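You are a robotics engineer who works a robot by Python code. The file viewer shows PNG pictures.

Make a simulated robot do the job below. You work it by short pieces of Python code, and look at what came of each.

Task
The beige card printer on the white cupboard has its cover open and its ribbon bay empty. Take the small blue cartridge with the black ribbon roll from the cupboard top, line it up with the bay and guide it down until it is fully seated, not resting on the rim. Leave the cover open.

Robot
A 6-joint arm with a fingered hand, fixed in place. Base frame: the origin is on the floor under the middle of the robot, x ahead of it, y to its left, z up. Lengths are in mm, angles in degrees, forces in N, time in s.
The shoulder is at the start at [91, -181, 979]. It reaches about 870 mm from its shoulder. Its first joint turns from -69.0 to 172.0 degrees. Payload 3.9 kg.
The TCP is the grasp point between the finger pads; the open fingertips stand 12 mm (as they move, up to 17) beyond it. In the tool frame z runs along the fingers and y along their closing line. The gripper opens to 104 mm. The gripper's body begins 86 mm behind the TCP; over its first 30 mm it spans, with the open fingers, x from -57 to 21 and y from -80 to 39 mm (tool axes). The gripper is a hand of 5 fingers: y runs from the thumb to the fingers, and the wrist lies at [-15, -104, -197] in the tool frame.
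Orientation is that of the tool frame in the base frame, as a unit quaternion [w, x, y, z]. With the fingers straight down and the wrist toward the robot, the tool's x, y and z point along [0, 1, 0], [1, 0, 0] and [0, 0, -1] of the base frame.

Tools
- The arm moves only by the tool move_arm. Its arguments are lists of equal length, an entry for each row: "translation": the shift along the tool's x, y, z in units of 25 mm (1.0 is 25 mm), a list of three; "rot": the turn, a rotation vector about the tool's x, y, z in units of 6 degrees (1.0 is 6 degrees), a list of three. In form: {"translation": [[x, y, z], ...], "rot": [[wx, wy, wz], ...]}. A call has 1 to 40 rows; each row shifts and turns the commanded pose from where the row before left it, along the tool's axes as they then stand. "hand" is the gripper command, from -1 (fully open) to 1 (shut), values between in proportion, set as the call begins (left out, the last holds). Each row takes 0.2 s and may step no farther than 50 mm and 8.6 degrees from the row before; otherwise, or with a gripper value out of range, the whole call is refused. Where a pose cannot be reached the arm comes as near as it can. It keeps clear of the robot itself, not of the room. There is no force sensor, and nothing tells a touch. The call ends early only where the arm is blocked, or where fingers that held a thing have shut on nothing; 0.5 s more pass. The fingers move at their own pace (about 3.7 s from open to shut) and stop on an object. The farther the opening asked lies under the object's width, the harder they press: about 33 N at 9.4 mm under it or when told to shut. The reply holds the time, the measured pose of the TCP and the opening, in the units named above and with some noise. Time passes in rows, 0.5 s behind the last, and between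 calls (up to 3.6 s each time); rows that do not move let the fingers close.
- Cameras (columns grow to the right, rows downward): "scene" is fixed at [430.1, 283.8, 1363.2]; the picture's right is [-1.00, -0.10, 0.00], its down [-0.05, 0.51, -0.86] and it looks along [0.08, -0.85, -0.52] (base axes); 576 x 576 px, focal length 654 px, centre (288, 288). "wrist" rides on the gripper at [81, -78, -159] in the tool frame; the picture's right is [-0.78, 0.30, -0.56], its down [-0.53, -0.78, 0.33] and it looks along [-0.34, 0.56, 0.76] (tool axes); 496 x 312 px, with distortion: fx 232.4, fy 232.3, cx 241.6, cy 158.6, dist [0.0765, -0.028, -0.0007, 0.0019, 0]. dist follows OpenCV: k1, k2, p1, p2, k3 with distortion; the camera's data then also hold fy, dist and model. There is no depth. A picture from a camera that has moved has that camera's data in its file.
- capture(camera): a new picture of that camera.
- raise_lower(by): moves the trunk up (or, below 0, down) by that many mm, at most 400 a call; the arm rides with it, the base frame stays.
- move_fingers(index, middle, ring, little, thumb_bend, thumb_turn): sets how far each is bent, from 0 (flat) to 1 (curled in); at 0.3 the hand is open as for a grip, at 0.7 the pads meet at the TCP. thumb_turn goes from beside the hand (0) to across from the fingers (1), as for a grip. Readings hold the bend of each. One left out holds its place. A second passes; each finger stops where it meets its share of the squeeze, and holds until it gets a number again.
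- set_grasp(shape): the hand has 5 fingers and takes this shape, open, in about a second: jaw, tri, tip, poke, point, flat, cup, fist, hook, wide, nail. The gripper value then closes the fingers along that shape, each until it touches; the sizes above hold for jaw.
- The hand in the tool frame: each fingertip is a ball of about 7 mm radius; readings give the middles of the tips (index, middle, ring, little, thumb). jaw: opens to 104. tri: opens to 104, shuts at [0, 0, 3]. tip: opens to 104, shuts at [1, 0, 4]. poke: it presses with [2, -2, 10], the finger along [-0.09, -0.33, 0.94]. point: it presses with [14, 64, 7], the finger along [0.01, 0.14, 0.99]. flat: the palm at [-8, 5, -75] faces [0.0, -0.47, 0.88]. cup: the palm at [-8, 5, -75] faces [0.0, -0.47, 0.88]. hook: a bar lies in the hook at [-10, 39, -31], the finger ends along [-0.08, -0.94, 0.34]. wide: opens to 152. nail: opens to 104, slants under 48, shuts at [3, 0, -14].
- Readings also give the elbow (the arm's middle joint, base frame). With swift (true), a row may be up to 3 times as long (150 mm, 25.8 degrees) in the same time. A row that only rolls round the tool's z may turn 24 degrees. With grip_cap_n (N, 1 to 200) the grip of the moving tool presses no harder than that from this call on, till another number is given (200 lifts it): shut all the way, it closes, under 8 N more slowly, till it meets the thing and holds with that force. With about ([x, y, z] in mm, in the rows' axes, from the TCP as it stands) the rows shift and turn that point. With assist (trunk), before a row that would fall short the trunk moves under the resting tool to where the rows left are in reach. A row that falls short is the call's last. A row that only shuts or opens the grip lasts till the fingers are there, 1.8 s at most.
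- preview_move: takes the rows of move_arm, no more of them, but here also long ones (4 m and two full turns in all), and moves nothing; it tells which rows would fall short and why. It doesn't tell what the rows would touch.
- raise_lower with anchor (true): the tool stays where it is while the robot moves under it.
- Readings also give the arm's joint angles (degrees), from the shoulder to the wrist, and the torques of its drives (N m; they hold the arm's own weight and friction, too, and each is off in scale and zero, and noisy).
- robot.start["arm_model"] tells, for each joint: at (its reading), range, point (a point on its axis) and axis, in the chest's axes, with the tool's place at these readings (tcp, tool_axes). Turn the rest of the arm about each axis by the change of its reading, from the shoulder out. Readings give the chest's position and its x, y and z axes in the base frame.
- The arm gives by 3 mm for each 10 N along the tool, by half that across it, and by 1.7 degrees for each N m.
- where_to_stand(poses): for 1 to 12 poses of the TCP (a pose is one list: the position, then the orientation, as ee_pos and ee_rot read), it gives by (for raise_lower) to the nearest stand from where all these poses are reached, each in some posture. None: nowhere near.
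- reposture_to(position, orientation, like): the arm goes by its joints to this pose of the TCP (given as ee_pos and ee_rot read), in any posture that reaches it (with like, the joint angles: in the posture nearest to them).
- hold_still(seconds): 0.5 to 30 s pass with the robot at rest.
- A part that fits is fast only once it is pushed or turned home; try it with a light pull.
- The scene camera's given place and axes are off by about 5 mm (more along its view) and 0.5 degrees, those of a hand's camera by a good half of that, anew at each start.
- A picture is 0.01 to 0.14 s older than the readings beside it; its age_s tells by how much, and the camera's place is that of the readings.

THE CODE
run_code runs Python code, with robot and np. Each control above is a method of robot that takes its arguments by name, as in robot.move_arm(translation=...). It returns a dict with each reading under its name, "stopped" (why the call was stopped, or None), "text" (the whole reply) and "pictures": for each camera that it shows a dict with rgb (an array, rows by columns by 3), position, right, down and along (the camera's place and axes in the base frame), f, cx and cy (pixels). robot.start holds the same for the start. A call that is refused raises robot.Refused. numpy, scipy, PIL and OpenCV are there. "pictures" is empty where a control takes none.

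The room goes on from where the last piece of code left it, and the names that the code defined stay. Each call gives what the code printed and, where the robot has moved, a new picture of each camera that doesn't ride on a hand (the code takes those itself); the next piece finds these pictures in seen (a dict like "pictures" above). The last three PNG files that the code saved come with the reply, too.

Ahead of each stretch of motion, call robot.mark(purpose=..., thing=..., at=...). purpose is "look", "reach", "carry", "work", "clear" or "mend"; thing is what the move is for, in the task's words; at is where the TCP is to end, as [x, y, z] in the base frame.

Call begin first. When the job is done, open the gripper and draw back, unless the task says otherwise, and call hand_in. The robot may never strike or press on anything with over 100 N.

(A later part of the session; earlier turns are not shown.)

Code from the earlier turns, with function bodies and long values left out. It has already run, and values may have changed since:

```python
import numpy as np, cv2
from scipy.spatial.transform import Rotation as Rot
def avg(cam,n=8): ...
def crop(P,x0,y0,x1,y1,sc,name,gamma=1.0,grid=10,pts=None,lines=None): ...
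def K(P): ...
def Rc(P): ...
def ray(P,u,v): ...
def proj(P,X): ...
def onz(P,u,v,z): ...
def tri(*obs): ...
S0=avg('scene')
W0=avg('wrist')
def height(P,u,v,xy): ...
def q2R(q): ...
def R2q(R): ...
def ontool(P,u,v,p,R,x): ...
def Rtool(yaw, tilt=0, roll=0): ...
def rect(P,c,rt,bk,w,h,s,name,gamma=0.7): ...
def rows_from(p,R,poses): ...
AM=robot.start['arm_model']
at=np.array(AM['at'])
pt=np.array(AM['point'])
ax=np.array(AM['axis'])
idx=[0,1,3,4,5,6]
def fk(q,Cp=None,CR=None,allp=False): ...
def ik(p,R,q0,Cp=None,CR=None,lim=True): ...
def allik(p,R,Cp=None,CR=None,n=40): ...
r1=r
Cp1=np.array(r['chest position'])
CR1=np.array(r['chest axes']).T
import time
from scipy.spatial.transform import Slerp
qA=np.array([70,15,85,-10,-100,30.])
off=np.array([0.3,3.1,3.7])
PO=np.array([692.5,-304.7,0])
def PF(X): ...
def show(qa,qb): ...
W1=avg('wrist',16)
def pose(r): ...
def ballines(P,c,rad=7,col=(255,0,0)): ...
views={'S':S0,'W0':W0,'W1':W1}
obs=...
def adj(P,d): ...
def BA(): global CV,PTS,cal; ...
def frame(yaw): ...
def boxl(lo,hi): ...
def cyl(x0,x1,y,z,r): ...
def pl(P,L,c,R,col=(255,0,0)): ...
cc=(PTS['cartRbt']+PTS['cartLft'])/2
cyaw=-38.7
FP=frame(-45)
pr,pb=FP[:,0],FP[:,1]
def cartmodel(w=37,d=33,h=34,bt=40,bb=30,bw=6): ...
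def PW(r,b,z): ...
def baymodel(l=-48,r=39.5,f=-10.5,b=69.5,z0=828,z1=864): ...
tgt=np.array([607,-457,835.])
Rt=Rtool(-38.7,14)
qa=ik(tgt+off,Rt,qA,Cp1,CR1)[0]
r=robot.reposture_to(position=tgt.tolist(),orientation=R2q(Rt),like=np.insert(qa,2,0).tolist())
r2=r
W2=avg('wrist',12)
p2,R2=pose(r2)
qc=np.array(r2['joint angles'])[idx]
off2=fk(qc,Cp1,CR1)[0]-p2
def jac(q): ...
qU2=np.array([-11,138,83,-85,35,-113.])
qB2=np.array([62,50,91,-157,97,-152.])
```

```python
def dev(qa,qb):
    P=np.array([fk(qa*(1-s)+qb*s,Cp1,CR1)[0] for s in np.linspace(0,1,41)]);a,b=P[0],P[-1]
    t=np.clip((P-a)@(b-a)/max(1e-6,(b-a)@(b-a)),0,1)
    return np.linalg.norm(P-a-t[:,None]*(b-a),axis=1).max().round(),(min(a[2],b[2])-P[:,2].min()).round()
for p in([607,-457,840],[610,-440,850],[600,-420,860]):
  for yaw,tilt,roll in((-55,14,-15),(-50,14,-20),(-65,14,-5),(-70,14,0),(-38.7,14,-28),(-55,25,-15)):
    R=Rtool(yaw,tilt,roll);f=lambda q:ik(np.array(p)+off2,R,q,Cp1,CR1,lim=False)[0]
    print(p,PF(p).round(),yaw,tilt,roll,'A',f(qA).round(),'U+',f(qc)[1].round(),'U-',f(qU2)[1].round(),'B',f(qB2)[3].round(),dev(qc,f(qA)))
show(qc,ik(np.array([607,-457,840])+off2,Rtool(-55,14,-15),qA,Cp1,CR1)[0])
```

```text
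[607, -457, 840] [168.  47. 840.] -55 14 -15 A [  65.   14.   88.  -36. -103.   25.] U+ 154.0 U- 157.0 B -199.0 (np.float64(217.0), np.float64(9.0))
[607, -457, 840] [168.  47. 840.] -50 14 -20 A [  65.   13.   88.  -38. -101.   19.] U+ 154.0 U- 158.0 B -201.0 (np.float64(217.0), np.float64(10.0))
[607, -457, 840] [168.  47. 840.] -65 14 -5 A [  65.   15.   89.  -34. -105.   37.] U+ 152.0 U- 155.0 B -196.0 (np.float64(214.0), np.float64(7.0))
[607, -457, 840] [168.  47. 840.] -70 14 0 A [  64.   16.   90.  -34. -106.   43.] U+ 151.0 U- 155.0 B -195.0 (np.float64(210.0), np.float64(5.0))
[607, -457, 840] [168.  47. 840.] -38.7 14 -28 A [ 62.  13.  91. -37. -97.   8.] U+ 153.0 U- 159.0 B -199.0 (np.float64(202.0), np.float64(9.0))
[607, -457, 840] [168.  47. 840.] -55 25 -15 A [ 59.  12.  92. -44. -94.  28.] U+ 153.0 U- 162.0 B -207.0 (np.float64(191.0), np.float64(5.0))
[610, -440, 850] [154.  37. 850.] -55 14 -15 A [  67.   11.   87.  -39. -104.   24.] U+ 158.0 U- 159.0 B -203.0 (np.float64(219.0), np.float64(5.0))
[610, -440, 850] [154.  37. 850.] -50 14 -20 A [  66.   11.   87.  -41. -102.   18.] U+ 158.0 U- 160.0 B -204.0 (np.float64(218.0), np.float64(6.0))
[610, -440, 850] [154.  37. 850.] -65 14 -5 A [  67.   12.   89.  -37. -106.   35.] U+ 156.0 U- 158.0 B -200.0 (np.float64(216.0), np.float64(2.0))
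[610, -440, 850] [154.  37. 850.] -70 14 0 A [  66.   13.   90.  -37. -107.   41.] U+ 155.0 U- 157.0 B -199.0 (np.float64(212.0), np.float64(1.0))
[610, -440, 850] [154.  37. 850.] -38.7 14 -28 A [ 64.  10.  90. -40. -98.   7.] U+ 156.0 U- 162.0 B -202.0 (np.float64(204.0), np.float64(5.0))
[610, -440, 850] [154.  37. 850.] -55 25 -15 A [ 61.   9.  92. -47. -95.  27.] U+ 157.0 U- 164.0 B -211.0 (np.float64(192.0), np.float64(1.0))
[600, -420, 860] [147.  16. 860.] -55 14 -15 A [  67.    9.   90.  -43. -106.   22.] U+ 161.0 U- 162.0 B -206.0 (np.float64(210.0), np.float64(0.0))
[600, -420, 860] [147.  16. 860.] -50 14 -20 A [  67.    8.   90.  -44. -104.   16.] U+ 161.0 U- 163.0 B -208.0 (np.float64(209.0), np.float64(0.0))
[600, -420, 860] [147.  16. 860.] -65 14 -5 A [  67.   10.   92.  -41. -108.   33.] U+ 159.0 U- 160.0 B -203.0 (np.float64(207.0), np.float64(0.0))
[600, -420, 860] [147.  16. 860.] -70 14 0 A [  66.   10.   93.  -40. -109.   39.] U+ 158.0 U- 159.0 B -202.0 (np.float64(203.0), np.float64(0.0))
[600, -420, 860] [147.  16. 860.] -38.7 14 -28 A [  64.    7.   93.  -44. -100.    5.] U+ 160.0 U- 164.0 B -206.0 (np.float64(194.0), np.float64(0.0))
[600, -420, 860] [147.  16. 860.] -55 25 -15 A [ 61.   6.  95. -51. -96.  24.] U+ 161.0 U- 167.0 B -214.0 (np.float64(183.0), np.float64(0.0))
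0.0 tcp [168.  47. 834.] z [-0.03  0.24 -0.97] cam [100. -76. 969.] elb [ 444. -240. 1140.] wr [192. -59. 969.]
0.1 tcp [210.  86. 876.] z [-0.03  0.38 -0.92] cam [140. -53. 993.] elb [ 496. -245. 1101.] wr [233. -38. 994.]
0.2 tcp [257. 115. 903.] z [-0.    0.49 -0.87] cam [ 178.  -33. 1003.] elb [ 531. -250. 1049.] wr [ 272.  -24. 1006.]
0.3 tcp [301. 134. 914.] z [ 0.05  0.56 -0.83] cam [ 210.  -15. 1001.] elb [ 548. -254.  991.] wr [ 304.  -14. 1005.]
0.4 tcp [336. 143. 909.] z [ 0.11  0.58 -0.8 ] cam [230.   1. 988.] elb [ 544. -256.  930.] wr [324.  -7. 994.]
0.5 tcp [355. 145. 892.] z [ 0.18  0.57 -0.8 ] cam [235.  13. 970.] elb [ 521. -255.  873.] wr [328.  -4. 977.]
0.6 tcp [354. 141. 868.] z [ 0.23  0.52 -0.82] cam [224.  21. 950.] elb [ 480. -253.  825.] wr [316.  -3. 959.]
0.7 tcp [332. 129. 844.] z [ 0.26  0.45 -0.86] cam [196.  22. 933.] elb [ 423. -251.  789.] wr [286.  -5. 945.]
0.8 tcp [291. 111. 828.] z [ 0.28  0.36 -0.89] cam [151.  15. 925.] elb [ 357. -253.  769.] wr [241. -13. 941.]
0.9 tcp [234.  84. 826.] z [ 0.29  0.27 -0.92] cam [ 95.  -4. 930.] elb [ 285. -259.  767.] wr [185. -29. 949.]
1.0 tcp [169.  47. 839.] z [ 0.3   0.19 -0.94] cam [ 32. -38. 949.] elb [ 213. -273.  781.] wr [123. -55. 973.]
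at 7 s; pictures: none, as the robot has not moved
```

```python
def fkall(q,Cp=None,CR=None):
    Cp=Cp1 if Cp is None else Cp; CR=CR1 if CR is None else CR
    R=np.eye(3);t=np.zeros(3);P=[];A=[]
    for j,i in enumerate(idx):
        P.append(Cp+CR@(R@pt[i]+t));A.append(CR@R@ax[i])
        Ri=cv2.Rodrigues(ax[i]/np.linalg.norm(ax[i])*np.radians(q[j]-at[i]))[0]
        t=R@(pt[i]-Ri@pt[i])+t;R=R@Ri
    return P,A
def circ(c,n,r,m=25):
    a=np.cross(n,[0.1,0.2,1.]);a/=np.linalg.norm(a);b=np.cross(n,a)
    return np.array([c+r*(a*np.cos(t)+b*np.sin(t)) for t in np.linspace(0,2*np.pi,m)])
def poly(P,X,col):
    uv=proj(P,X);return [(uv[i],uv[i+1],col) for i in range(len(uv)-1)]
S3=avg('scene',4)
P,A=fkall(qc);L=[]
for s,c in((-50,(0,255,0)),(0,(255,0,0)),(50,(0,128,255))): L+=poly(CV['S'],circ(P[2]+s*A[2],A[2],50),c)
L+=poly(CV['S'],[P[3]-100*A[3],P[3]+205*A[3]],(255,0,255))
for s in(0,150): L+=poly(CV['S'],circ(P[3]+s*A[3],A[3],40),(255,0,255))
L+=poly(CV['S'],[P[4]-100*A[4],P[4]+50*A[4]],(255,255,0))
crop(S3,176,40,576,380,3,'a.png',0.7,grid=20,lines=L)
print(A[2])
for z,tilt in((875,8),(835,14),(770,12)):
    q=ik(np.array([609,-460,z])+off2,Rtool(-39,tilt),qA,Cp1,CR1)[0];P,A=fkall(q);print(PF(P[2]),FP.T@A[2],PF(P[3]),FP.T@A[3])
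```

```text
[0.36 0.59 0.72]
[ 286.61 -231.98  803.37] [0.87 0.36 0.33] [ 236.65 -173.61  869.76] [-0.46  0.33  0.82]
[ 318.43 -255.81  765.35] [0.82 0.4  0.41] [ 260.35 -196.24  823.57] [-0.55  0.35  0.76]
[ 340.   -278.25  740.61] [0.78 0.44 0.44] [ 277.04 -211.9   784.7 ] [-0.62  0.44  0.65]
at 7 s; pictures: a.png
```

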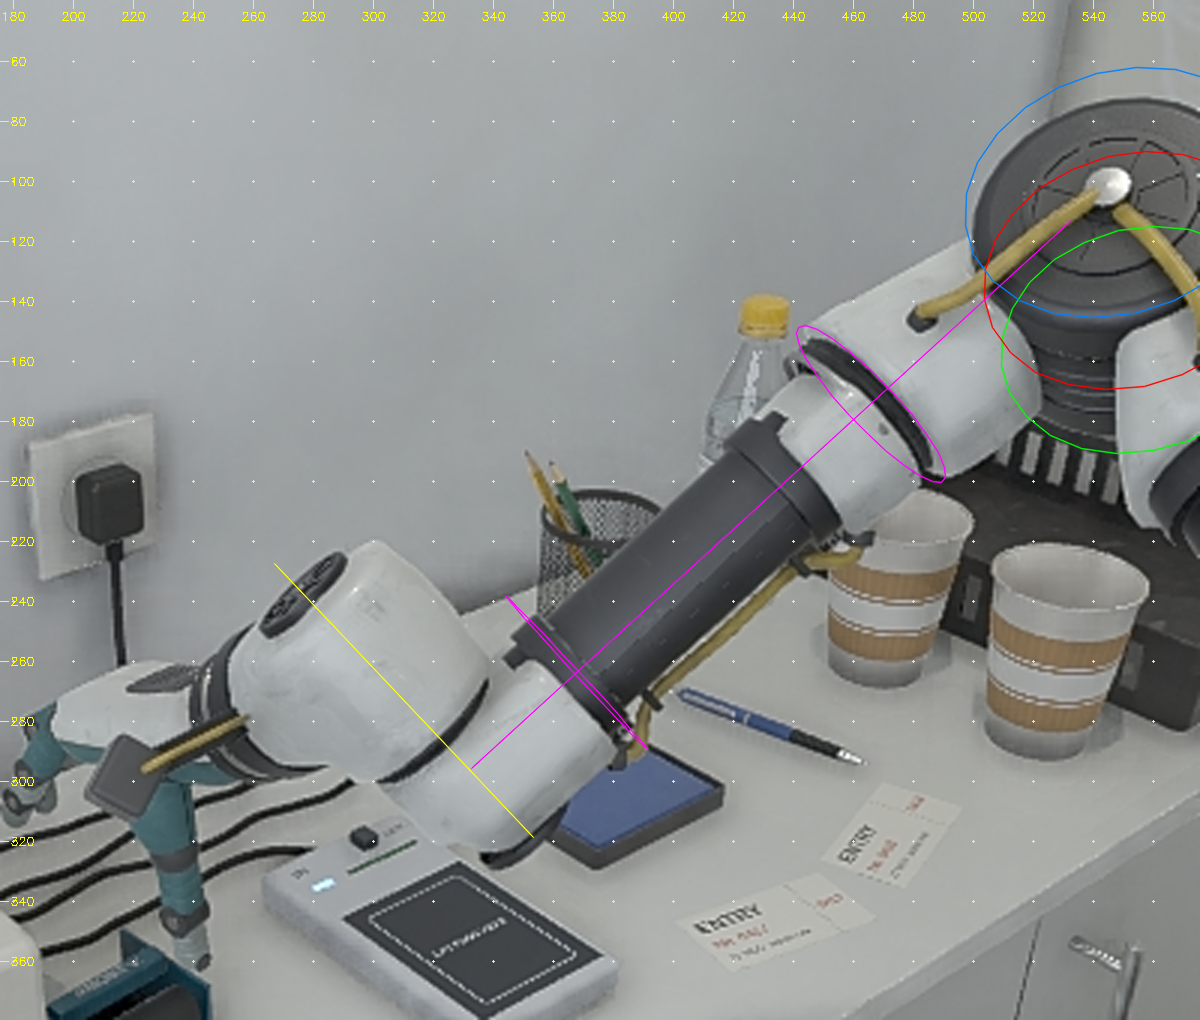

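```python
handpts=np.array([[9.5,58,3,8],[-9,59,3,8],[-9,65,-15,9],[-9,64,-43,10],[9,47,-38,10],[0,-59,2,8],[2,-60,-20,11],[5,-55,-70,20],[10,28,-85,15],[-45,20,-85,15],[-28,30,-35,11],[-45,25,-45,11],[81,-78,-159,28],[-11,-72,-156,42],[-15,-104,-197,55]],float)
def boxd(X,lo,hi): return np.linalg.norm(np.maximum(0,np.maximum(np.array(lo)-X,X-np.array(hi))),axis=-1)
OB={'printer':([-105,-20,731],[98,185,874]),'cover':([-48,72,870],[40,92,976]),'cart':([130,15,731],[210,92,771]),'table':([-300,-165,0],[900,300,757])}
def clear(p,R):
    X=np.array([PF(p+R@h[:3]) for h in handpts]);return min((boxd(X,*b)-handpts[:,3]).min() for b in OB.values())
def pathclear(qa,qb):
    return min(clear(*(lambda a:(a[0]-off2,a[1]))(fk(qa*(1-s)+qb*s,Cp1,CR1))) for s in np.linspace(0,1,21))
g=np.random.default_rng(1);out=[];t=time.time()
Rg=Rtool(-38.7,12)
while time.time()-t<45:
    p=PW(g.uniform(100,190),g.uniform(-40,140),g.uniform(815,920));yaw,tilt,roll=g.uniform(-65,-30),g.uniform(-5,30),g.uniform(-25,5)
    R=Rtool(yaw,tilt,roll)
    if clear(p,R)<25: continue
    f=lambda q:ik(p+off2,R,q,Cp1,CR1,lim=False)[0]
    u=f(qc)
    if u[1]<151: continue
    a=f(qA)
    if a[4]<-108: continue
    b=f(qB2);d=dev(qc,a)
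    out.append((d[0],PF(p).round(),round(yaw),round(tilt),round(roll),a.round(),u[1].round(),b[3].round(),d[1],round(pathclear(qc,a)),dev(qc,b+[0,0,0,360,0,0])))
out.sort(key=lambda o:o[0]);print(len(out))
for o in out[:12]: print(*o)
print()
for o in [o for o in out if o[7]>-191][:12]: print(*o)
```

```text
591
123.0 [135. -28. 868.] -52 27 -6 [ 56.   2. 110. -48. -96.  22.] 156.0 -203.0 0.0 30 (np.float64(233.0), np.float64(13.0))
123.0 [159. -29. 849.] -43 26 -19 [ 52.   4. 111. -48. -95.  12.] 153.0 -203.0 0.0 35 (np.float64(235.0), np.float64(15.0))
126.0 [154. -30. 827.] -46 26 -19 [ 50.   2. 108. -52. -93.  17.] 158.0 -211.0 11.0 16 (np.float64(224.0), np.float64(11.0))
128.0 [122. -23. 898.] -50 29 -6 [ 60.   1. 109. -48. -95.  19.] 158.0 -204.0 0.0 42 (np.float64(223.0), np.float64(10.0))
128.0 [108. -34. 918.] -45 30 -9 [ 63.  -3. 108. -51. -94.  12.] 164.0 -209.0 0.0 41 (np.float64(220.0), np.float64(10.0))
132.0 [116. -15. 894.] -34 23 -14 [ 62.   4. 109. -37. -99.   6.] 152.0 -189.0 0.0 30 (np.float64(231.0), np.float64(8.0))
132.0 [160. -35. 881.] -59 27 -4 [  57.    4.  111.  -51. -101.   23.] 155.0 -206.0 0.0 45 (np.float64(240.0), np.float64(11.0))
133.0 [132. -39. 907.] -58 26 1 [  62.    0.  111.  -49. -101.   23.] 159.0 -205.0 0.0 45 (np.float64(237.0), np.float64(9.0))
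134.0 [142. -23. 855.] -60 27 -3 [ 55.   2. 107. -51. -97.  30.] 159.0 -210.0 0.0 25 (np.float64(241.0), np.float64(13.0))
134.0 [133. -32. 895.] -34 24 -23 [ 61.   0. 109. -48. -97.  -0.] 159.0 -205.0 0.0 35 (np.float64(229.0), np.float64(10.0))
135.0 [148.  -2. 827.] -64 26 3 [ 51.   7. 106. -45. -95.  40.] 152.0 -202.0 8.0 10 (np.float64(230.0), np.float64(7.0))
135.0 [148. -40. 880.] -53 23 -6 [  59.    4.  111.  -46. -105.   18.] 155.0 -199.0 0.0 45 (np.float64(250.0), np.float64(10.0))

132.0 [116. -15. 894.] -34 23 -14 [ 62.   4. 109. -37. -99.   6.] 152.0 -189.0 0.0 30 (np.float64(231.0), np.float64(8.0))
168.0 [144.   9. 839.] -52 15 -7 [  60.   11.  100.  -34. -104.   25.] 151.0 -190.0 9.0 22 (np.float64(260.0), np.float64(6.0))
169.0 [140.   4. 883.] -39 16 -16 [  65.    9.  102.  -34. -105.    9.] 152.0 -190.0 0.0 27 (np.float64(256.0), np.float64(5.0))
209.0 [151.  47. 882.] -44 13 -15 [  70.   15.   91.  -29. -104.   14.] 151.0 -189.0 0.0 38 (np.float64(268.0), np.float64(1.0))
215.0 [165.  43. 873.] -34 6 -25 [  70.   15.   90.  -28. -106.    1.] 152.0 -188.0 0.0 39 (np.float64(276.0), np.float64(1.0))
217.0 [139.  35. 904.] -35 9 -19 [  74.   13.   90.  -28. -107.    3.] 155.0 -189.0 0.0 32 (np.float64(277.0), np.float64(0.0))
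226.0 [123.  48. 909.] -39 8 -12 [  77.   14.   86.  -23. -107.   11.] 156.0 -185.0 0.0 32 (np.float64(291.0), np.float64(0.0))
229.0 [132.  57. 912.] -47 10 -5 [  77.   16.   86.  -23. -107.   21.] 153.0 -184.0 0.0 33 (np.float64(287.0), np.float64(0.0))
230.0 [120.  69. 902.] -36 12 -17 [  76.   13.   83.  -27. -100.    8.] 156.0 -189.0 0.0 26 (np.float64(279.0), np.float64(0.0))
232.0 [148.  91. 901.] -52 14 -7 [ 76.  17.  80. -27. -99.  25.] 152.0 -190.0 0.0 36 (np.float64(274.0), np.float64(0.0))
234.0 [179.  78. 887.] -36 1 -22 [  78.   20.   77.  -22. -107.    2.] 152.0 -186.0 0.0 45 (np.float64(299.0), np.float64(0.0))
234.0 [132.  74. 918.] -34 11 -17 [  78.   15.   83.  -24. -101.    6.] 154.0 -187.0 0.0 44 (np.float64(274.0), np.float64(0.0))
at 7 s; pictures: none, as the robot has not moved
```

```python
tgt=PW(138,0,872);Rt=Rtool(-45,19,-14)
f=lambda q:ik(tgt+off2,Rt,q,Cp1,CR1,lim=False)[0]
qa=f(qA);print(qa,f(qc),f(qB2),dev(qc,qa),pathclear(qc,qa),dev(qc,f(qB2)+[0,0,0,360,0,0]))
pv=robot.preview_move(**rows_from(p2,R2,[(tgt,Rt)]))['text'];print(pv)
if 'fall short' in pv and dev(qc,qa)[0]<180 and pathclear(qc,qa)>20:
    robot.mark(purpose='reach',thing='small blue cartridge',at=[610,-459,771])
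    try:
        r=robot.reposture_to(position=tgt.tolist(),orientation=R2q(Rt),like=np.insert(qa,2,0).tolist());print(r['text'])
        r3=r;W3=avg('wrist',12)
        crop(W3,0,0,496,312,3,'w.png',0.7,grid=20)
    except robot.Refused as e: print('REFUSED',e)
```

```text
[  62.7     7.17  101.61  -39.78 -102.35   14.33] [-10.85 155.22 120.31  62.78 -58.36 122.91] [  62.17   30.72  113.22 -196.84  115.32 -164.44] (np.float64(165.0), np.float64(0.0)) 25.70222921356708 (np.float64(254.0), np.float64(6.0))
would fall short: row 1 (row 1: joint 2 at its end (1 is at the shoulder); short by 19.0 mm and 5.0 degrees; another posture of the arm reaches the last pose; with assist the robot looks for a place from which the rows are in reach)
fingertips at the last pose, as now bent (base frame): [[640.0, -437.0, 887.0], [628.0, -449.0, 890.0], [568.0, -391.0, 926.0], [559.0, -396.0, 936.0], [555.0, -363.0, 851.0]]
REFUSED it found no way there; nothing moved
at 7 s; pictures: scene
```

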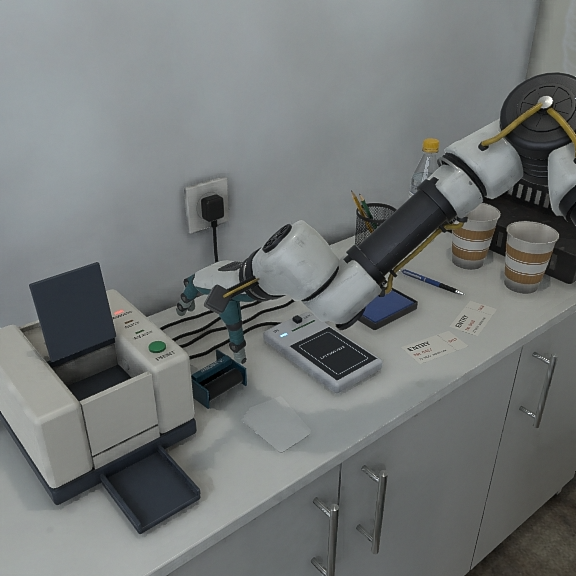

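```python
axn=ax/np.maximum(1e-9,np.linalg.norm(ax,axis=1))[:,None]
def fkv(Q,Cp=None,CR=None):
    Cp=Cp1 if Cp is None else Cp; CR=CR1 if CR is None else CR
    n=len(Q);R=np.tile(CR,(n,1,1));t=np.tile(Cp-off2,(n,1));P=[];A=[]
    for j,i in enumerate(idx):
        P.append(R@pt[i]+t);A.append(R@axn[i])
        Ri=Rot.from_rotvec(np.radians(Q[:,j]-at[i])[:,None]*axn[i]).as_matrix()
        t=np.einsum('nij,nj->ni',R,pt[i]-Ri@pt[i])+t;R=R@Ri
    return R@np.array(AM['tcp'])+t,R@np.array(AM['tool_axes']).T,P,A
PFv=lambda X:(X-PO)@FP
def props(qa,qb):
    s=np.linspace(0,1,31)[:,None];p,R,P,A=fkv(qa*(1-s)+qb*s);a,b=p[0],p[-1]
    t=np.clip((p-a)@(b-a)/max(1e-6,(b-a)@(b-a)),0,1)
    dv=np.linalg.norm(p-a-t[:,None]*(b-a),axis=1).max();sink=min(a[2],b[2])-p[:,2].min()
    H=PFv(p[:,None]+np.einsum('nij,kj->nki',R,handpts[:,:3]))
    hc=min((boxd(H,*bx)-handpts[:,3])[3:].min() for bx in OB.values())
    arm=np.stack([P[2],P[2]+35*A[2],P[2]-35*A[2],P[3],P[3]-45*A[3],P[3]+100*A[3],P[3]+200*A[3]],1)
    ac=(boxd(PFv(arm),[-300,-160,0],[900,300,731])-np.array([45,45,45,40,42,35,45])).min()
    return dict(dev=round(dv),sink=round(sink),hand=round(hc),arm=round(ac),length=round(np.linalg.norm(np.diff(p,axis=0),axis=1).sum()),elbz=round(P[2][:,2].min()))
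print(props(at[idx],np.array([65.4,29.4,99.8,2.2,-108.4,26.6])))
print(props(np.array(r1['joint angles'])[idx],np.array([54.1,30.2,106.7,.9,-99.6,31])))
print(props(qc,qa))
g=np.random.default_rng(2);cands=[];t=time.time()
while time.time()-t<50:
    p=PW(g.uniform(60,200),g.uniform(-130,60),g.uniform(815,1050));yaw,tilt,roll=g.uniform(-70,-30),g.uniform(10,50),g.uniform(-25,5)
    R=Rtool(yaw,tilt,roll)
    if clear(p,R)<35: continue
    f=lambda q:ik(p+off2,R,q,Cp1,CR1,lim=False)[0]
    u=f(qc)
    if u[1]<154: continue
    a=f(qA)
    if a[4]<-108 or a[1]<-12: continue
    pr_=props(qc,a)
    if pr_['dev']>190 or pr_['hand']<25: continue
    b=f(qB2)+[0,0,0,360,0,0]
    cands.append(dict(p=p,R=R,ypr=(round(yaw),round(tilt),round(roll)),a=a,b=b,bdev=props(qc,b)['dev'],cost=pr_['length']+np.linalg.norm(p-[610,-459,800])+3*np.degrees(np.linalg.norm(cv2.Rodrigues(R@Rg.T)[0])),**pr_))
cands.sort(key=lambda c:c['cost']);print(len(cands))
def pc(c): print(PF(c['p']).round(),c['ypr'],c['a'].round(),{k:round(c[k]) for k in('dev','sink','hand','arm','elbz','bdev','cost')},c['b'].round())
for name,fl in(('any',lambda c:True),('q5',lambda c:c['a'][4]>-90),('arm80',lambda c:c['arm']>80),('arm110',lambda c:c['arm']>110),('both',lambda c:c['arm']>100 and c['a'][4]>-90 and c['hand']>50),('dev',lambda c:c['dev']<100)):
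    print(name)
    for c in [c for c in cands if fl(c)][:4]: pc(c)
```

```text
{'dev': 136, 'sink': 0, 'hand': 51, 'arm': 53, 'length': 527, 'elbz': 801}
{'dev': 133, 'sink': 3, 'hand': 35, 'arm': 31, 'length': 302, 'elbz': 761}
{'dev': 165, 'sink': 0, 'hand': 26, 'arm': 26, 'length': 403, 'elbz': 743}
549
any
[181. -75. 850.] (-53, 36, -12) [ 43.  -3. 121. -61. -88.  19.] {'dev': 78, 'sink': 0, 'hand': 34, 'arm': 55, 'elbz': 678, 'bdev': 223, 'cost': 473} [  42.   26.  139.  141.  113. -162.]
[148. -70. 890.] (-54, 42, -2) [ 46.  -8. 122. -61. -80.  22.] {'dev': 60, 'sink': 0, 'hand': 34, 'arm': 54, 'elbz': 681, 'bdev': 185, 'cost': 479} [  45.   22.  140.  141.  106. -159.]
[131. -58. 899.] (-51, 45, -2) [ 47.  -7. 120. -59. -76.  22.] {'dev': 59, 'sink': 0, 'hand': 33, 'arm': 52, 'elbz': 683, 'bdev': 169, 'cost': 481} [  46.   23.  138.  145.  101. -158.]
[166. -10. 876.] (-63, 43, -1) [ 48.   4. 110. -59. -83.  36.] {'dev': 112, 'sink': 0, 'hand': 39, 'arm': 37, 'elbz': 698, 'bdev': 192, 'cost': 482} [  47.   27.  128.  140.  103. -150.]
q5
[181. -75. 850.] (-53, 36, -12) [ 43.  -3. 121. -61. -88.  19.] {'dev': 78, 'sink': 0, 'hand': 34, 'arm': 55, 'elbz': 678, 'bdev': 223, 'cost': 473} [  42.   26.  139.  141.  113. -162.]
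[148. -70. 890.] (-54, 42, -2) [ 46.  -8. 122. -61. -80.  22.] {'dev': 60, 'sink': 0, 'hand': 34, 'arm': 54, 'elbz': 681, 'bdev': 185, 'cost': 479} [  45.   22.  140.  141.  106. -159.]
[131. -58. 899.] (-51, 45, -2) [ 47.  -7. 120. -59. -76.  22.] {'dev': 59, 'sink': 0, 'hand': 33, 'arm': 52, 'elbz': 683, 'bdev': 169, 'cost': 481} [  46.   23.  138.  145.  101. -158.]
[166. -10. 876.] (-63, 43, -1) [ 48.   4. 110. -59. -83.  36.] {'dev': 112, 'sink': 0, 'hand': 39, 'arm': 37, 'elbz': 698, 'bdev': 192, 'cost': 482} [  47.   27.  128.  140.  103. -150.]
arm80
arm110
both
dev
[181. -75. 850.] (-53, 36, -12) [ 43.  -3. 121. -61. -88.  19.] {'dev': 78, 'sink': 0, 'hand': 34, 'arm': 55, 'elbz': 678, 'bdev': 223, 'cost': 473} [  42.   26.  139.  141.  113. -162.]
[148. -70. 890.] (-54, 42, -2) [ 46.  -8. 122. -61. -80.  22.] {'dev': 60, 'sink': 0, 'hand': 34, 'arm': 54, 'elbz': 681, 'bdev': 185, 'cost': 479} [  45.   22.  140.  141.  106. -159.]
[131. -58. 899.] (-51, 45, -2) [ 47.  -7. 120. -59. -76.  22.] {'dev': 59, 'sink': 0, 'hand': 33, 'arm': 52, 'elbz': 683, 'bdev': 169, 'cost': 481} [  46.   23.  138.  145.  101. -158.]
[170. -90. 882.] (-54, 44, -6) [ 41. -10. 126. -66. -77.  19.] {'dev': 47, 'sink': 0, 'hand': 26, 'arm': 61, 'elbz': 670, 'bdev': 189, 'cost': 483} [  41.   21.  145.  136.  106. -163.]
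at 7 s; pictures: none, as the robot has not moved
```

```python
import itertools
handpts0=handpts.copy()
Rg=Rtool(-38.7,12)
cpts=np.array([list(Rg.T@frame(-38.7)@np.array([x,y,z-39.]))+[1] for x,y,z in itertools.product((-37,37),(-33,33),(0,34))])
handpts=np.vstack([handpts0,cpts]);OBall=dict(OB);OB={k:v for k,v in OB.items() if k!='cart'}
g=np.random.default_rng(3);starts=[];ends=[];t=time.time()
while time.time()-t<8:
    p=PW(g.uniform(160,260),g.uniform(-40,70),g.uniform(900,1020));ypr=(g.uniform(-45,-30),g.uniform(10,25),0);R=Rtool(*ypr)
    q,e=ik(p+off2,R,qc,Cp1,CR1)
    if e<0.1 and q[1]<142: starts.append((p,ypr,q))
    p=PW(g.uniform(-5,80),g.uniform(-50,15),g.uniform(940,1030));ypr=(-45,g.uniform(10,25),0);R=Rtool(*ypr)
    q,e=ik(p+off2,R,qA,Cp1,CR1)
    if e<0.1 and q[4]>-108 and clear(p,R)>30: ends.append((p,ypr,q))
print(len(starts),len(ends));res=[];t=time.time()
while time.time()-t<25:
    s=starts[g.integers(len(starts))];e=ends[g.integers(len(ends))];k=props(s[2],e[2])
    if k['dev']<180 and k['sink']<40 and k['hand']>25:
        res.append((round(k['length']+np.linalg.norm(s[0]-[611,-460,770])+np.linalg.norm(e[0]-PW(-4,30,915))),PF(s[0]).round(),np.round(s[1]),PF(e[0]).round(),np.round(e[1]),e[2].round(),k))
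res.sort(key=lambda a:a[0]);print(len(res))
for m in(0,80,100,120):
    print(m)
    for x in [x for x in res if x[-1]['arm']>m][:4]: print(*x)
```

```text
395 164
6177
0
516 [219.  18. 911.] [-31.  20.   0.] [ 77.  -9. 995.] [-45.  25.   0.] [  80.    1.   98.  -39. -103.   15.] {'dev': 62, 'sink': 0, 'hand': 27, 'arm': 47, 'length': 242, 'elbz': 789}
528 [219.  18. 911.] [-31.  20.   0.] [  79.  -18. 1000.] [-45.  23.   0.] [  81.    1.   99.  -39. -106.   14.] {'dev': 62, 'sink': 0, 'hand': 34, 'arm': 46, 'length': 245, 'elbz': 791}
546 [219.  18. 911.] [-31.  20.   0.] [  60.  -30. 1000.] [-45.  22.   0.] [  82.   -3.   97.  -42. -106.   14.] {'dev': 62, 'sink': 0, 'hand': 29, 'arm': 47, 'length': 270, 'elbz': 789}
546 [219.  18. 911.] [-31.  20.   0.] [  60.  -30. 1000.] [-45.  22.   0.] [  82.   -3.   97.  -42. -106.   14.] {'dev': 62, 'sink': 0, 'hand': 29, 'arm': 47, 'length': 270, 'elbz': 789}
80
100
120
at 7 s; pictures: none, as the robot has not moved
```

```python
starts=[s for s in starts if s[2][1]>100 and s[2][4]<0];res=[];t=time.time()
while time.time()-t<25:
    s=starts[g.integers(len(starts))];e=ends[g.integers(len(ends))];k=props(s[2],e[2])
    if k['dev']<185 and k['sink']<42 and k['hand']>25:
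        res.append((round(k['length']+np.linalg.norm(s[0]-[611,-460,770])+np.linalg.norm(e[0]-PW(-4,30,915))),PF(s[0]).round(),np.round(s[1]),s[2].round(),PF(e[0]).round(),np.round(e[1]),e[2].round(),k))
res.sort(key=lambda a:a[0]);print(len(res),max(x[-1]['arm'] for x in res))
for m in(0,50,60,70):
    print(m)
    for x in [x for x in res if x[-1]['arm']>m][:3]: print(*x)
x=res[0];show(x[3],x[6])
```

```text
5829 60
0
582 [217.  58. 902.] [-31.  19.   0.] [ 15. 102. 117.  45. -59.  78.] [ 77.  -9. 995.] [-45.  25.   0.] [  80.    1.   98.  -39. -103.   15.] {'dev': 79, 'sink': 0, 'hand': 27, 'arm': 46, 'length': 321, 'elbz': 786}
585 [224. -23. 931.] [-37.  13.   0.] [ 28. 101. 130.  55. -80.  81.] [ 79. -14. 961.] [-45.  21.   0.] [  76.    2.  100.  -37. -105.   16.] {'dev': 98, 'sink': 0, 'hand': 27, 'arm': 46, 'length': 294, 'elbz': 789}
593 [238.  14. 907.] [-43.  14.   0.] [ 20. 103. 125.  50. -76.  87.] [ 77.  -9. 995.] [-45.  25.   0.] [  80.    1.   98.  -39. -103.   15.] {'dev': 85, 'sink': 0, 'hand': 28, 'arm': 46, 'length': 314, 'elbz': 791}
50
676 [251. -38. 980.] [-40.  12.   0.] [ 38. 104. 130.  65. -86.  78.] [ 77.  -9. 995.] [-45.  25.   0.] [  80.    1.   98.  -39. -103.   15.] {'dev': 106, 'sink': 0, 'hand': 29, 'arm': 51, 'length': 313, 'elbz': 812}
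676 [251. -38. 980.] [-40.  12.   0.] [ 38. 104. 130.  65. -86.  78.] [ 77.  -9. 995.] [-45.  25.   0.] [  80.    1.   98.  -39. -103.   15.] {'dev': 106, 'sink': 0, 'hand': 29, 'arm': 51, 'length': 313, 'elbz': 812}
684 [251. -38. 980.] [-40.  12.   0.] [ 38. 104. 130.  65. -86.  78.] [  79.  -18. 1000.] [-45.  23.   0.] [  81.    1.   99.  -39. -106.   14.] {'dev': 105, 'sink': 0, 'hand': 35, 'arm': 52, 'length': 313, 'elbz': 815}
60
70
0.0 tcp [218.  57. 898.] z [-0.08  0.3  -0.95] cam [ 169.  -83. 1025.] elb [ 541. -257. 1046.] wr [ 258.  -54. 1025.]
0.1 tcp [238.  79. 916.] z [-0.09  0.41 -0.91] cam [ 188.  -72. 1028.] elb [ 549. -255.  992.] wr [ 278.  -46. 1029.]
0.2 tcp [254.  96. 927.] z [-0.09  0.48 -0.87] cam [ 199.  -61. 1027.] elb [ 541. -252.  937.] wr [ 290.  -39. 1029.]
0.3 tcp [263. 108. 931.] z [-0.07  0.54 -0.84] cam [ 200.  -52. 1024.] elb [ 517. -247.  887.] wr [ 293.  -35. 1024.]
0.4 tcp [263. 114. 932.] z [-0.05  0.57 -0.82] cam [ 192.  -45. 1020.] elb [ 479. -242.  845.] wr [ 285.  -34. 1020.]
0.5 tcp [252. 113. 930.] z [-0.03  0.58 -0.82] cam [ 174.  -42. 1018.] elb [ 429. -237.  814.] wr [ 268.  -35. 1017.]
0.6 tcp [231. 107. 931.] z [-0.01  0.57 -0.82] cam [ 147.  -44. 1022.] elb [ 371. -235.  795.] wr [ 241.  -41. 1020.]
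0.7 tcp [199.  92. 936.] z [-0.01  0.54 -0.84] cam [ 113.  -54. 1032.] elb [ 307. -238.  789.] wr [ 207.  -53. 1030.]
0.8 tcp [161.  69. 948.] z [-0.    0.5  -0.86] cam [  74.  -73. 1050.] elb [ 243. -247.  798.] wr [ 168.  -73. 1048.]
0.9 tcp [119.  36. 969.] z [-0.    0.46 -0.89] cam [  34. -103. 1076.] elb [ 180. -264.  818.] wr [ 128. -101. 1075.]
1.0 tcp [ 77.  -8. 998.] z [-0.    0.42 -0.91] cam [  -4. -146. 1109.] elb [ 124. -290.  848.] wr [  89. -140. 1110.]
at 7 s; pictures: none, as the robot has not moved
```

```python
C2=adj(W2,cal[6:12])
crop(W2,135,175,245,285,10,'a.png',0.55,lines=pl(C2,cartmodel(),cc,frame(cyaw)))
crop(W2,0,0,220,150,6,'b.png',0.7,pts=proj(C2,list(PTS.values())),lines=pl(C2,baymodel(-44.5,37.5,-10.5,75,823,860),PO,FP))
crop(W2,135,175,245,285,10,'c.png',0.55)
print({k:proj(C2,v)[0] for k,v in PTS.items()})
def blob(P,u,v,fn,w=12):
    x0,y0=int(u)-w,int(v)-w;im=P['rgb'][y0:y0+2*w+1,x0:x0+2*w+1];s=fn(im[...,0],im[...,1],im[...,2]);lo=np.percentile(s,30);m=np.clip((s-lo)/(s.max()-lo)-0.35,0,0.3)
    Y,X=np.mgrid[:m.shape[0],:m.shape[1]];return (round(float(x0+(m*X).sum()/m.sum()),2),round(float(y0+(m*Y).sum()/m.sum()),2))
FN={'red':lambda r,g,b:r-g,'green':lambda r,g,b:g-r,'busy':lambda r,g,b:r-b,'led':lambda r,g,b:b}
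for k in FN: print(k,blob(W2,*proj(C2,PTS[k])[0],FN[k]),blob(W1,*obs[k]['W1'],FN[k]),obs[k]['W1'])
```

```text
{'btn': array([121.36, 114.41]), 'red': array([196.82,  59.65]), 'green': array([163.18,  85.63]), 'covL': array([ 119.84, -166.66]), 'covR': array([ 227.32, -150.58]), 'cartLb': array([139.96, 252.8 ]), 'cartRb': array([202.66, 280.25]), 'pad1': array([283.71, 305.38]), 'pad2': array([334.08, 339.46]), 'pad3': array([341.18, 486.84]), 'pad4': array([270.44, 458.61]), 'led': array([292.69, 283.87]), 'sw': array([318.33, 286.56]), 'busy': array([181.96,  71.08]), 'cartRbt': array([232.38, 215.27]), 'cartRft': array([219.71, 273.59]), 'cartLft': array([153.51, 243.25]), 'V': array([215.58, 231.68])}
red (197.57, 58.74) (171.51, 84.33) (171.6, 84.4)
green (163.97, 84.44) (132.35, 120.91) (132.5, 121.1)
busy (183.29, 69.91) (154.05, 100.67) (154.1, 100.8)
led (293.23, 283.72) (269.43, 279.42) (269.4, 279.4)
at 7 s; pictures: a.png, b.png, c.png
```

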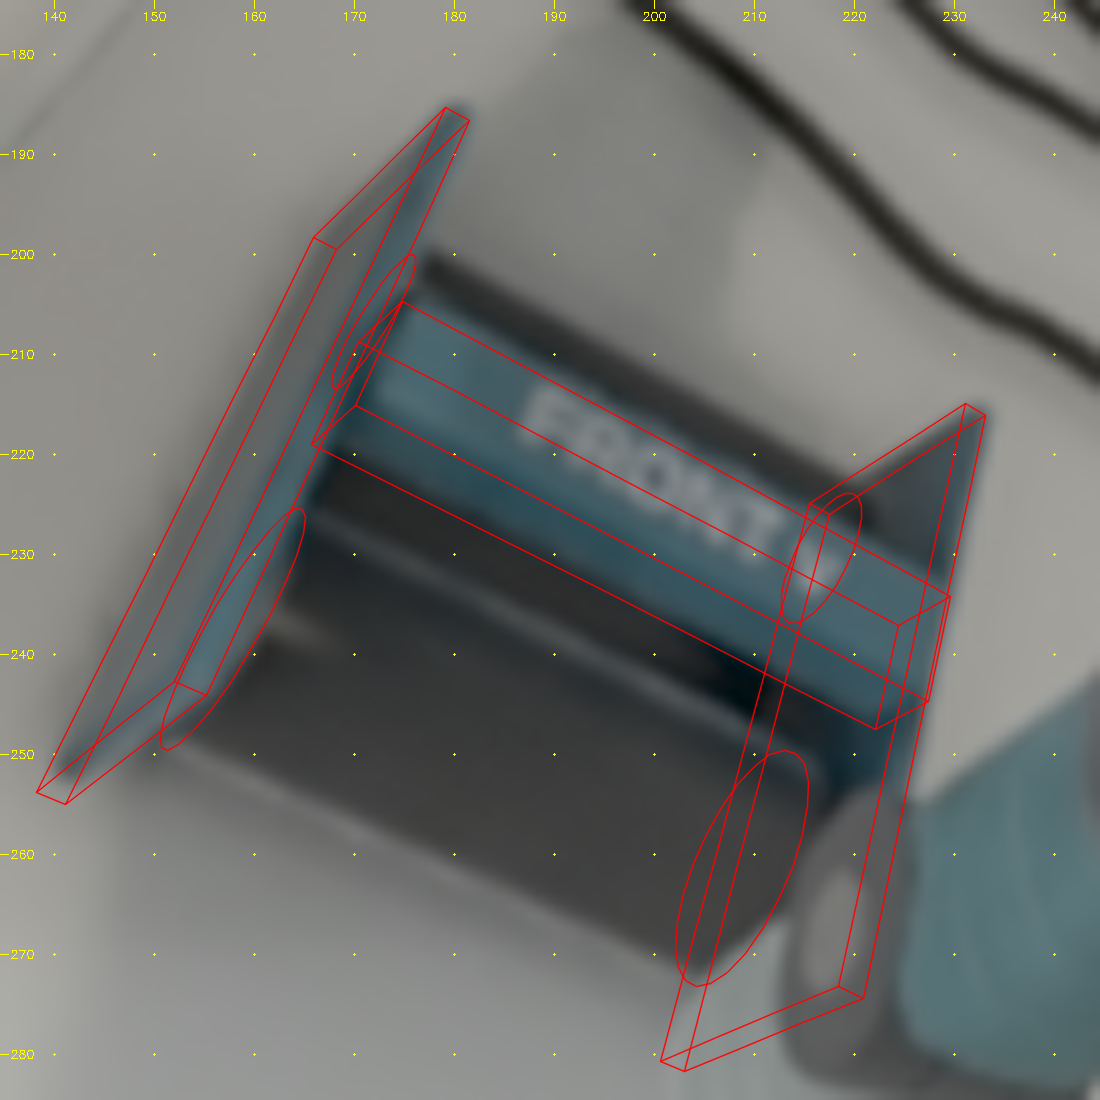

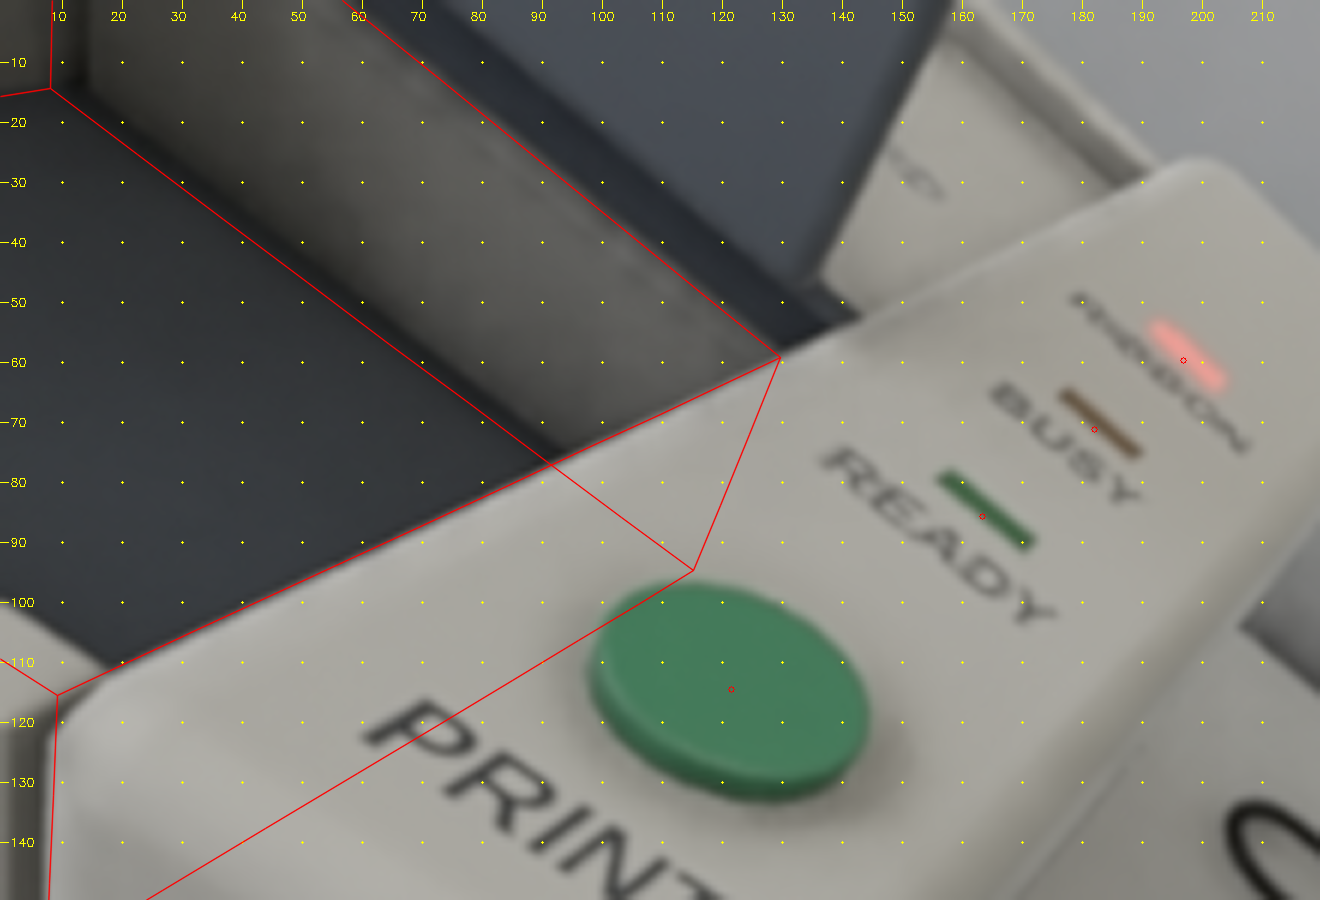

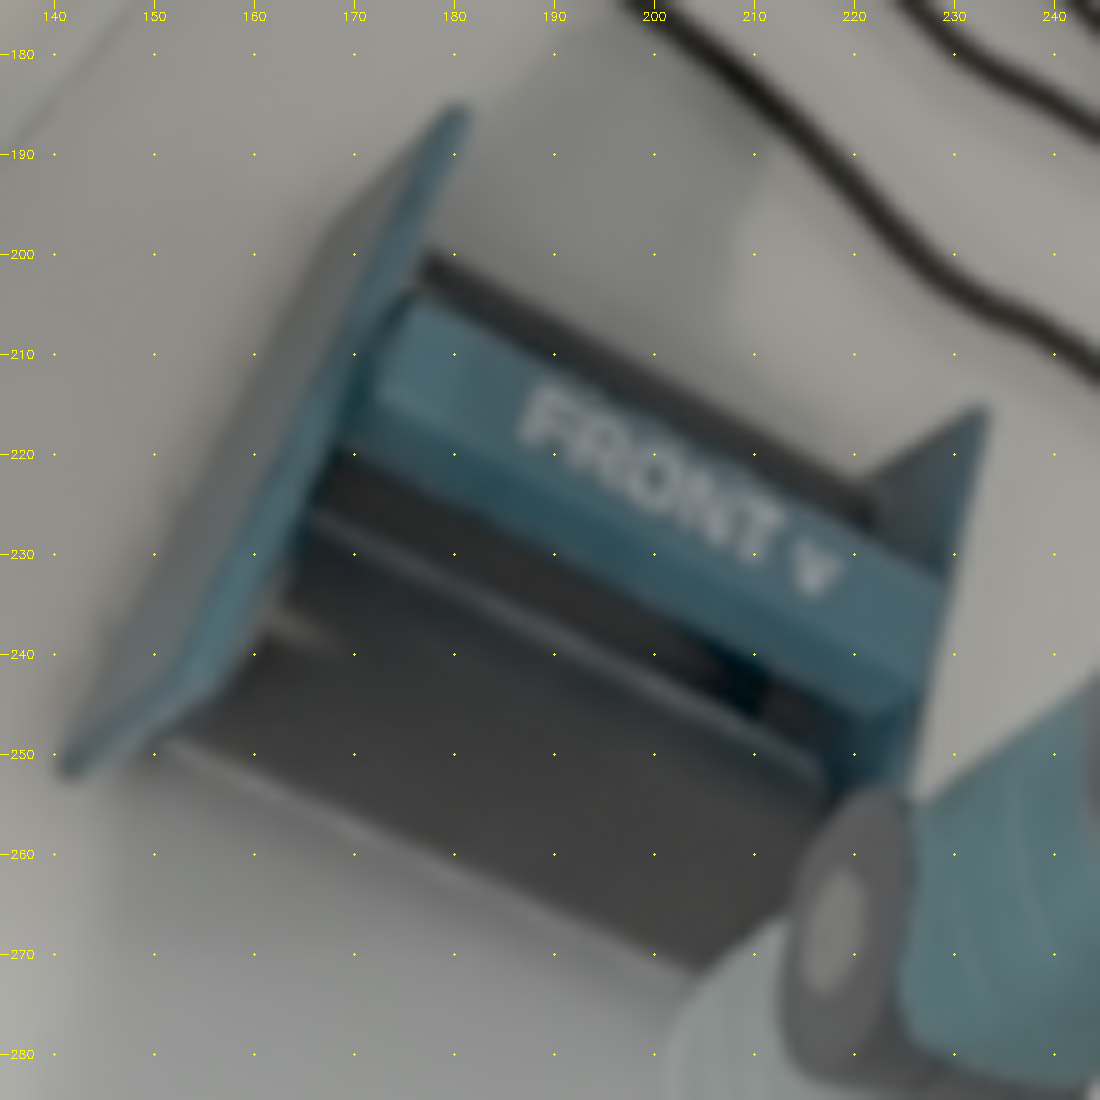

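```python
views['W2']=W2
for k,v in {'red':(197.57,58.74),'green':(163.97,84.44),'busy':(183.2,70.1),'led':(293.23,283.72),'cartLb':(141,252.5),'cartRbt':(232.6,215),'cartLft':(154.2,243.2),'V':(216,231.3)}.items(): obs[k]['W2']=v
obs['cartLbt']={'W1':(163.8,193),'W2':(180.4,185)}
BA()
cc=(PTS['cartRbt']+PTS['cartLft']+PTS['cartLbt']+PTS['cartRft'])/4;print(cc);cc[2]=(PTS['cartLb'][2]+PTS['cartRb'][2])/2;print(cc)
d=PTS['cartRbt']-PTS['cartRft']+PTS['cartLbt']-PTS['cartLft'];y1=np.degrees(np.arctan2(d[1],d[0]))
d=PTS['cartRb']-PTS['cartLb']+PTS['cartRft']-PTS['cartLft']+PTS['cartRbt']-PTS['cartLbt'];y2=np.degrees(np.arctan2(d[1],d[0]))+90
cyaw=(y1+y2)/2;print(y1,y2)
assert np.linalg.norm(cc-[611.3,-460.5,730.7])<4
def line(pa,Ra,pb_,Rb,n,ease=True):
    s=np.arange(1,n+1)/n
    if ease: s=0.5*s+0.5*(3*s**2-2*s**3)
    sl=Slerp([0,1],Rot.from_matrix([Ra,Rb]));return [(np.array(pa)+(np.array(pb_)-pa)*t,sl(min(1,t)).as_matrix()) for t in s]
cmd=(np.array([607,-457,835.]),Rtool(-38.7,14))
def go(poses,**kw):
    global cmd,r
    r=robot.move_arm(**rows_from(*cmd,poses),**kw);cmd=(np.array(poses[-1][0],float),poses[-1][1]);print(r['stopped'],r['text'])
    p,R=pose(r);print('err',p-cmd[0],np.degrees(cv2.Rodrigues(R@cmd[1].T)[0].ravel()));return r
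FC=frame(cyaw)
robot.mark(purpose='reach',thing='small blue cartridge',at=(cc+[0,0,40]).tolist())
r3=go(line(*cmd,cc+FC@[0,-3,60],Rtool(cyaw,12),11),hand=0.48)
W3=avg('wrist',12);C3=adj(W3,cal[6:12]);p3,R3=pose(r3);tips3=[p3+R3@np.array(t) for t in r3['fingertips']]
crop(W3,140,120,330,300,6,'a.png',0.6,lines=pl(C3,cartmodel(),cc,FC)+sum([ballines(C3,t,7,(0,255,0)) for t in tips3],[]))
S4=avg('scene');crop(S4,170,290,290,420,9,'b.png',0.6,lines=sum([ballines(CV['S'],t,7,(0,255,0)) for t in tips3],[]))
```

```text
cal [ 4.76  1.73  1.8  -0.03  0.21  0.27 -0.85 -2.66 -3.37 -0.29  0.06 -0.1 ] cost 12.319988916354887
btn [ 655.31 -363.32  873.9 ] [ 67.75  15.15 873.9 ] [(-0.1, 0.1), (0.2, -0.4), (0.0, 0.1)]
red [ 729.53 -437.58  871.64] [ 67.77 120.15 871.64] [(0.0, 0.0), (-0.1, -0.0), (0.0, -0.1), (0.0, 0.1)]
green [ 687.9  -395.9   871.12] [ 67.74  61.23 871.12] [(0.2, 0.1), (0.1, -0.0), (-0.1, -0.2), (0.1, 0.1)]
covL [ 787.91 -333.02  973.83] [-47.44  87.49 973.83] [(0.1, 0.2), (0.4, -0.1)]
covR [ 725.8  -391.84  975.46] [ 38.07  85.16 975.46] [(-0.1, -0.2), (-0.8, 0.2)]
cartLb [ 608.85 -412.62  731.74] [135.46  17.17 731.74] [(0.2, -0.2), (-0.2, 0.2), (0.1, -0.1), (-0.2, -0.0)]
cartRb [ 563.84 -468.74  731.14] [206.96  25.02 731.14] [(0.1, 0.0), (-0.1, -0.1), (0.1, -0.1)]
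pad1 [ 505.56 -547.21  751.87] [303.66  39.29 751.87] [(-0.2, -0.0), (-0.1, 0.2), (0.0, 0.1)]
pad2 [ 446.22 -604.51  753.2 ] [386.14  37.85 753.2 ] [(0.1, 0.1), (0.3, -0.1)]
pad3 [ 369.55 -527.67  753.44] [386.03 -70.69 753.44] [(-0.1, -0.1), (-0.2, 0.1)]
pad4 [ 428.72 -469.99  752.01] [303.39 -69.64 752.01] [(0.0, 0.0), (0.0, -0.0)]
led [ 518.21 -574.86  753.19] [314.28  67.79 753.19] [(-0.0, -0.1), (0.1, 0.1), (-0.1, 0.1), (-0.0, -0.0)]
sw [ 499.91 -616.04  757.03] [356.34  83.97 757.03] [(0.1, -0.0), (0.1, -0.1), (-0.1, -0.0)]
busy [ 708.83 -416.88  871.32] [ 67.78  90.87 871.32] [(0.2, -0.0), (0.1, -0.0), (0.1, -0.1), (-0.2, 0.1)]
cartRbt [ 615.05 -509.02  765.12] [199.25  89.71 765.12] [(-0.5, 0.1), (0.0, 0.2), (0.2, -0.0)]
cartRft [ 563.49 -467.43  765.35] [206.3   23.85 765.35] [(-0.1, 0.0), (0.0, 0.0)]
cartLft [ 607.46 -411.43  766.42] [135.6   15.34 766.42] [(0.3, 0.0), (-0.1, 0.0), (-0.0, -0.2)]
V [ 601.11 -472.57  772.81] [183.32  54.08 772.81] [(-0.7, 0.1), (0.1, 0.2), (0.1, 0.0)]
cartLbt [ 660.49 -453.86  763.71] [128.11  82.84 763.71] [(0.0, 0.0), (-0.0, -0.0)]
[[-0.9, -0.2], [-0.1, 0.2], [0.5, 0.0], [-0.1, -0.1], [-0.0, -0.0], [-0.4, -0.1], [0.4, 0.0]]
[ 611.62 -460.44  765.15]
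[ 611.62 -460.44  731.44]
-38.776183849323985 -38.784078566073276
None time: 9.8
ee_pos: [608.6, -458.4, 790.3]
ee_rot: [0.095, 0.896, 0.43, 0.047]
grip_width: 27.5
shape: tri
bend: [0.6, 0.59, 0.95, 0.96, 0.6, 1.0]
fingertips: [[9.4, 19.5, 3.9], [-9.0, 21.0, 4.5], [-24.6, -6.7, -55.4], [-35.7, -8.5, -62.2], [0.5, -21.9, 2.7]]
joint angles: [-15.0, 126.4, 0.0, 112.5, 39.3, -46.2, 116.7]
joint torques: [11.69, 10.61, 0.08, -3.29, -0.81, -0.32, 0.04]
elbow: [224.3, -450.1, 1126.5]
joints allow a turn about the tool's z of: [30.0, -40.0]
trunk travel left (down, up): [-107.0, 350.0]
chest position: [57.5, -3.9, 990.3]
chest axes: [[0.9492, 0.0012, -0.3147], [0.0, 1.0, 0.0037], [0.3147, -0.0035, 0.9492]]
err [-0.68  0.16 -1.14] [ 0.   -0.23  0.07]
at 10 s; pictures: scene, a.png, b.png
```

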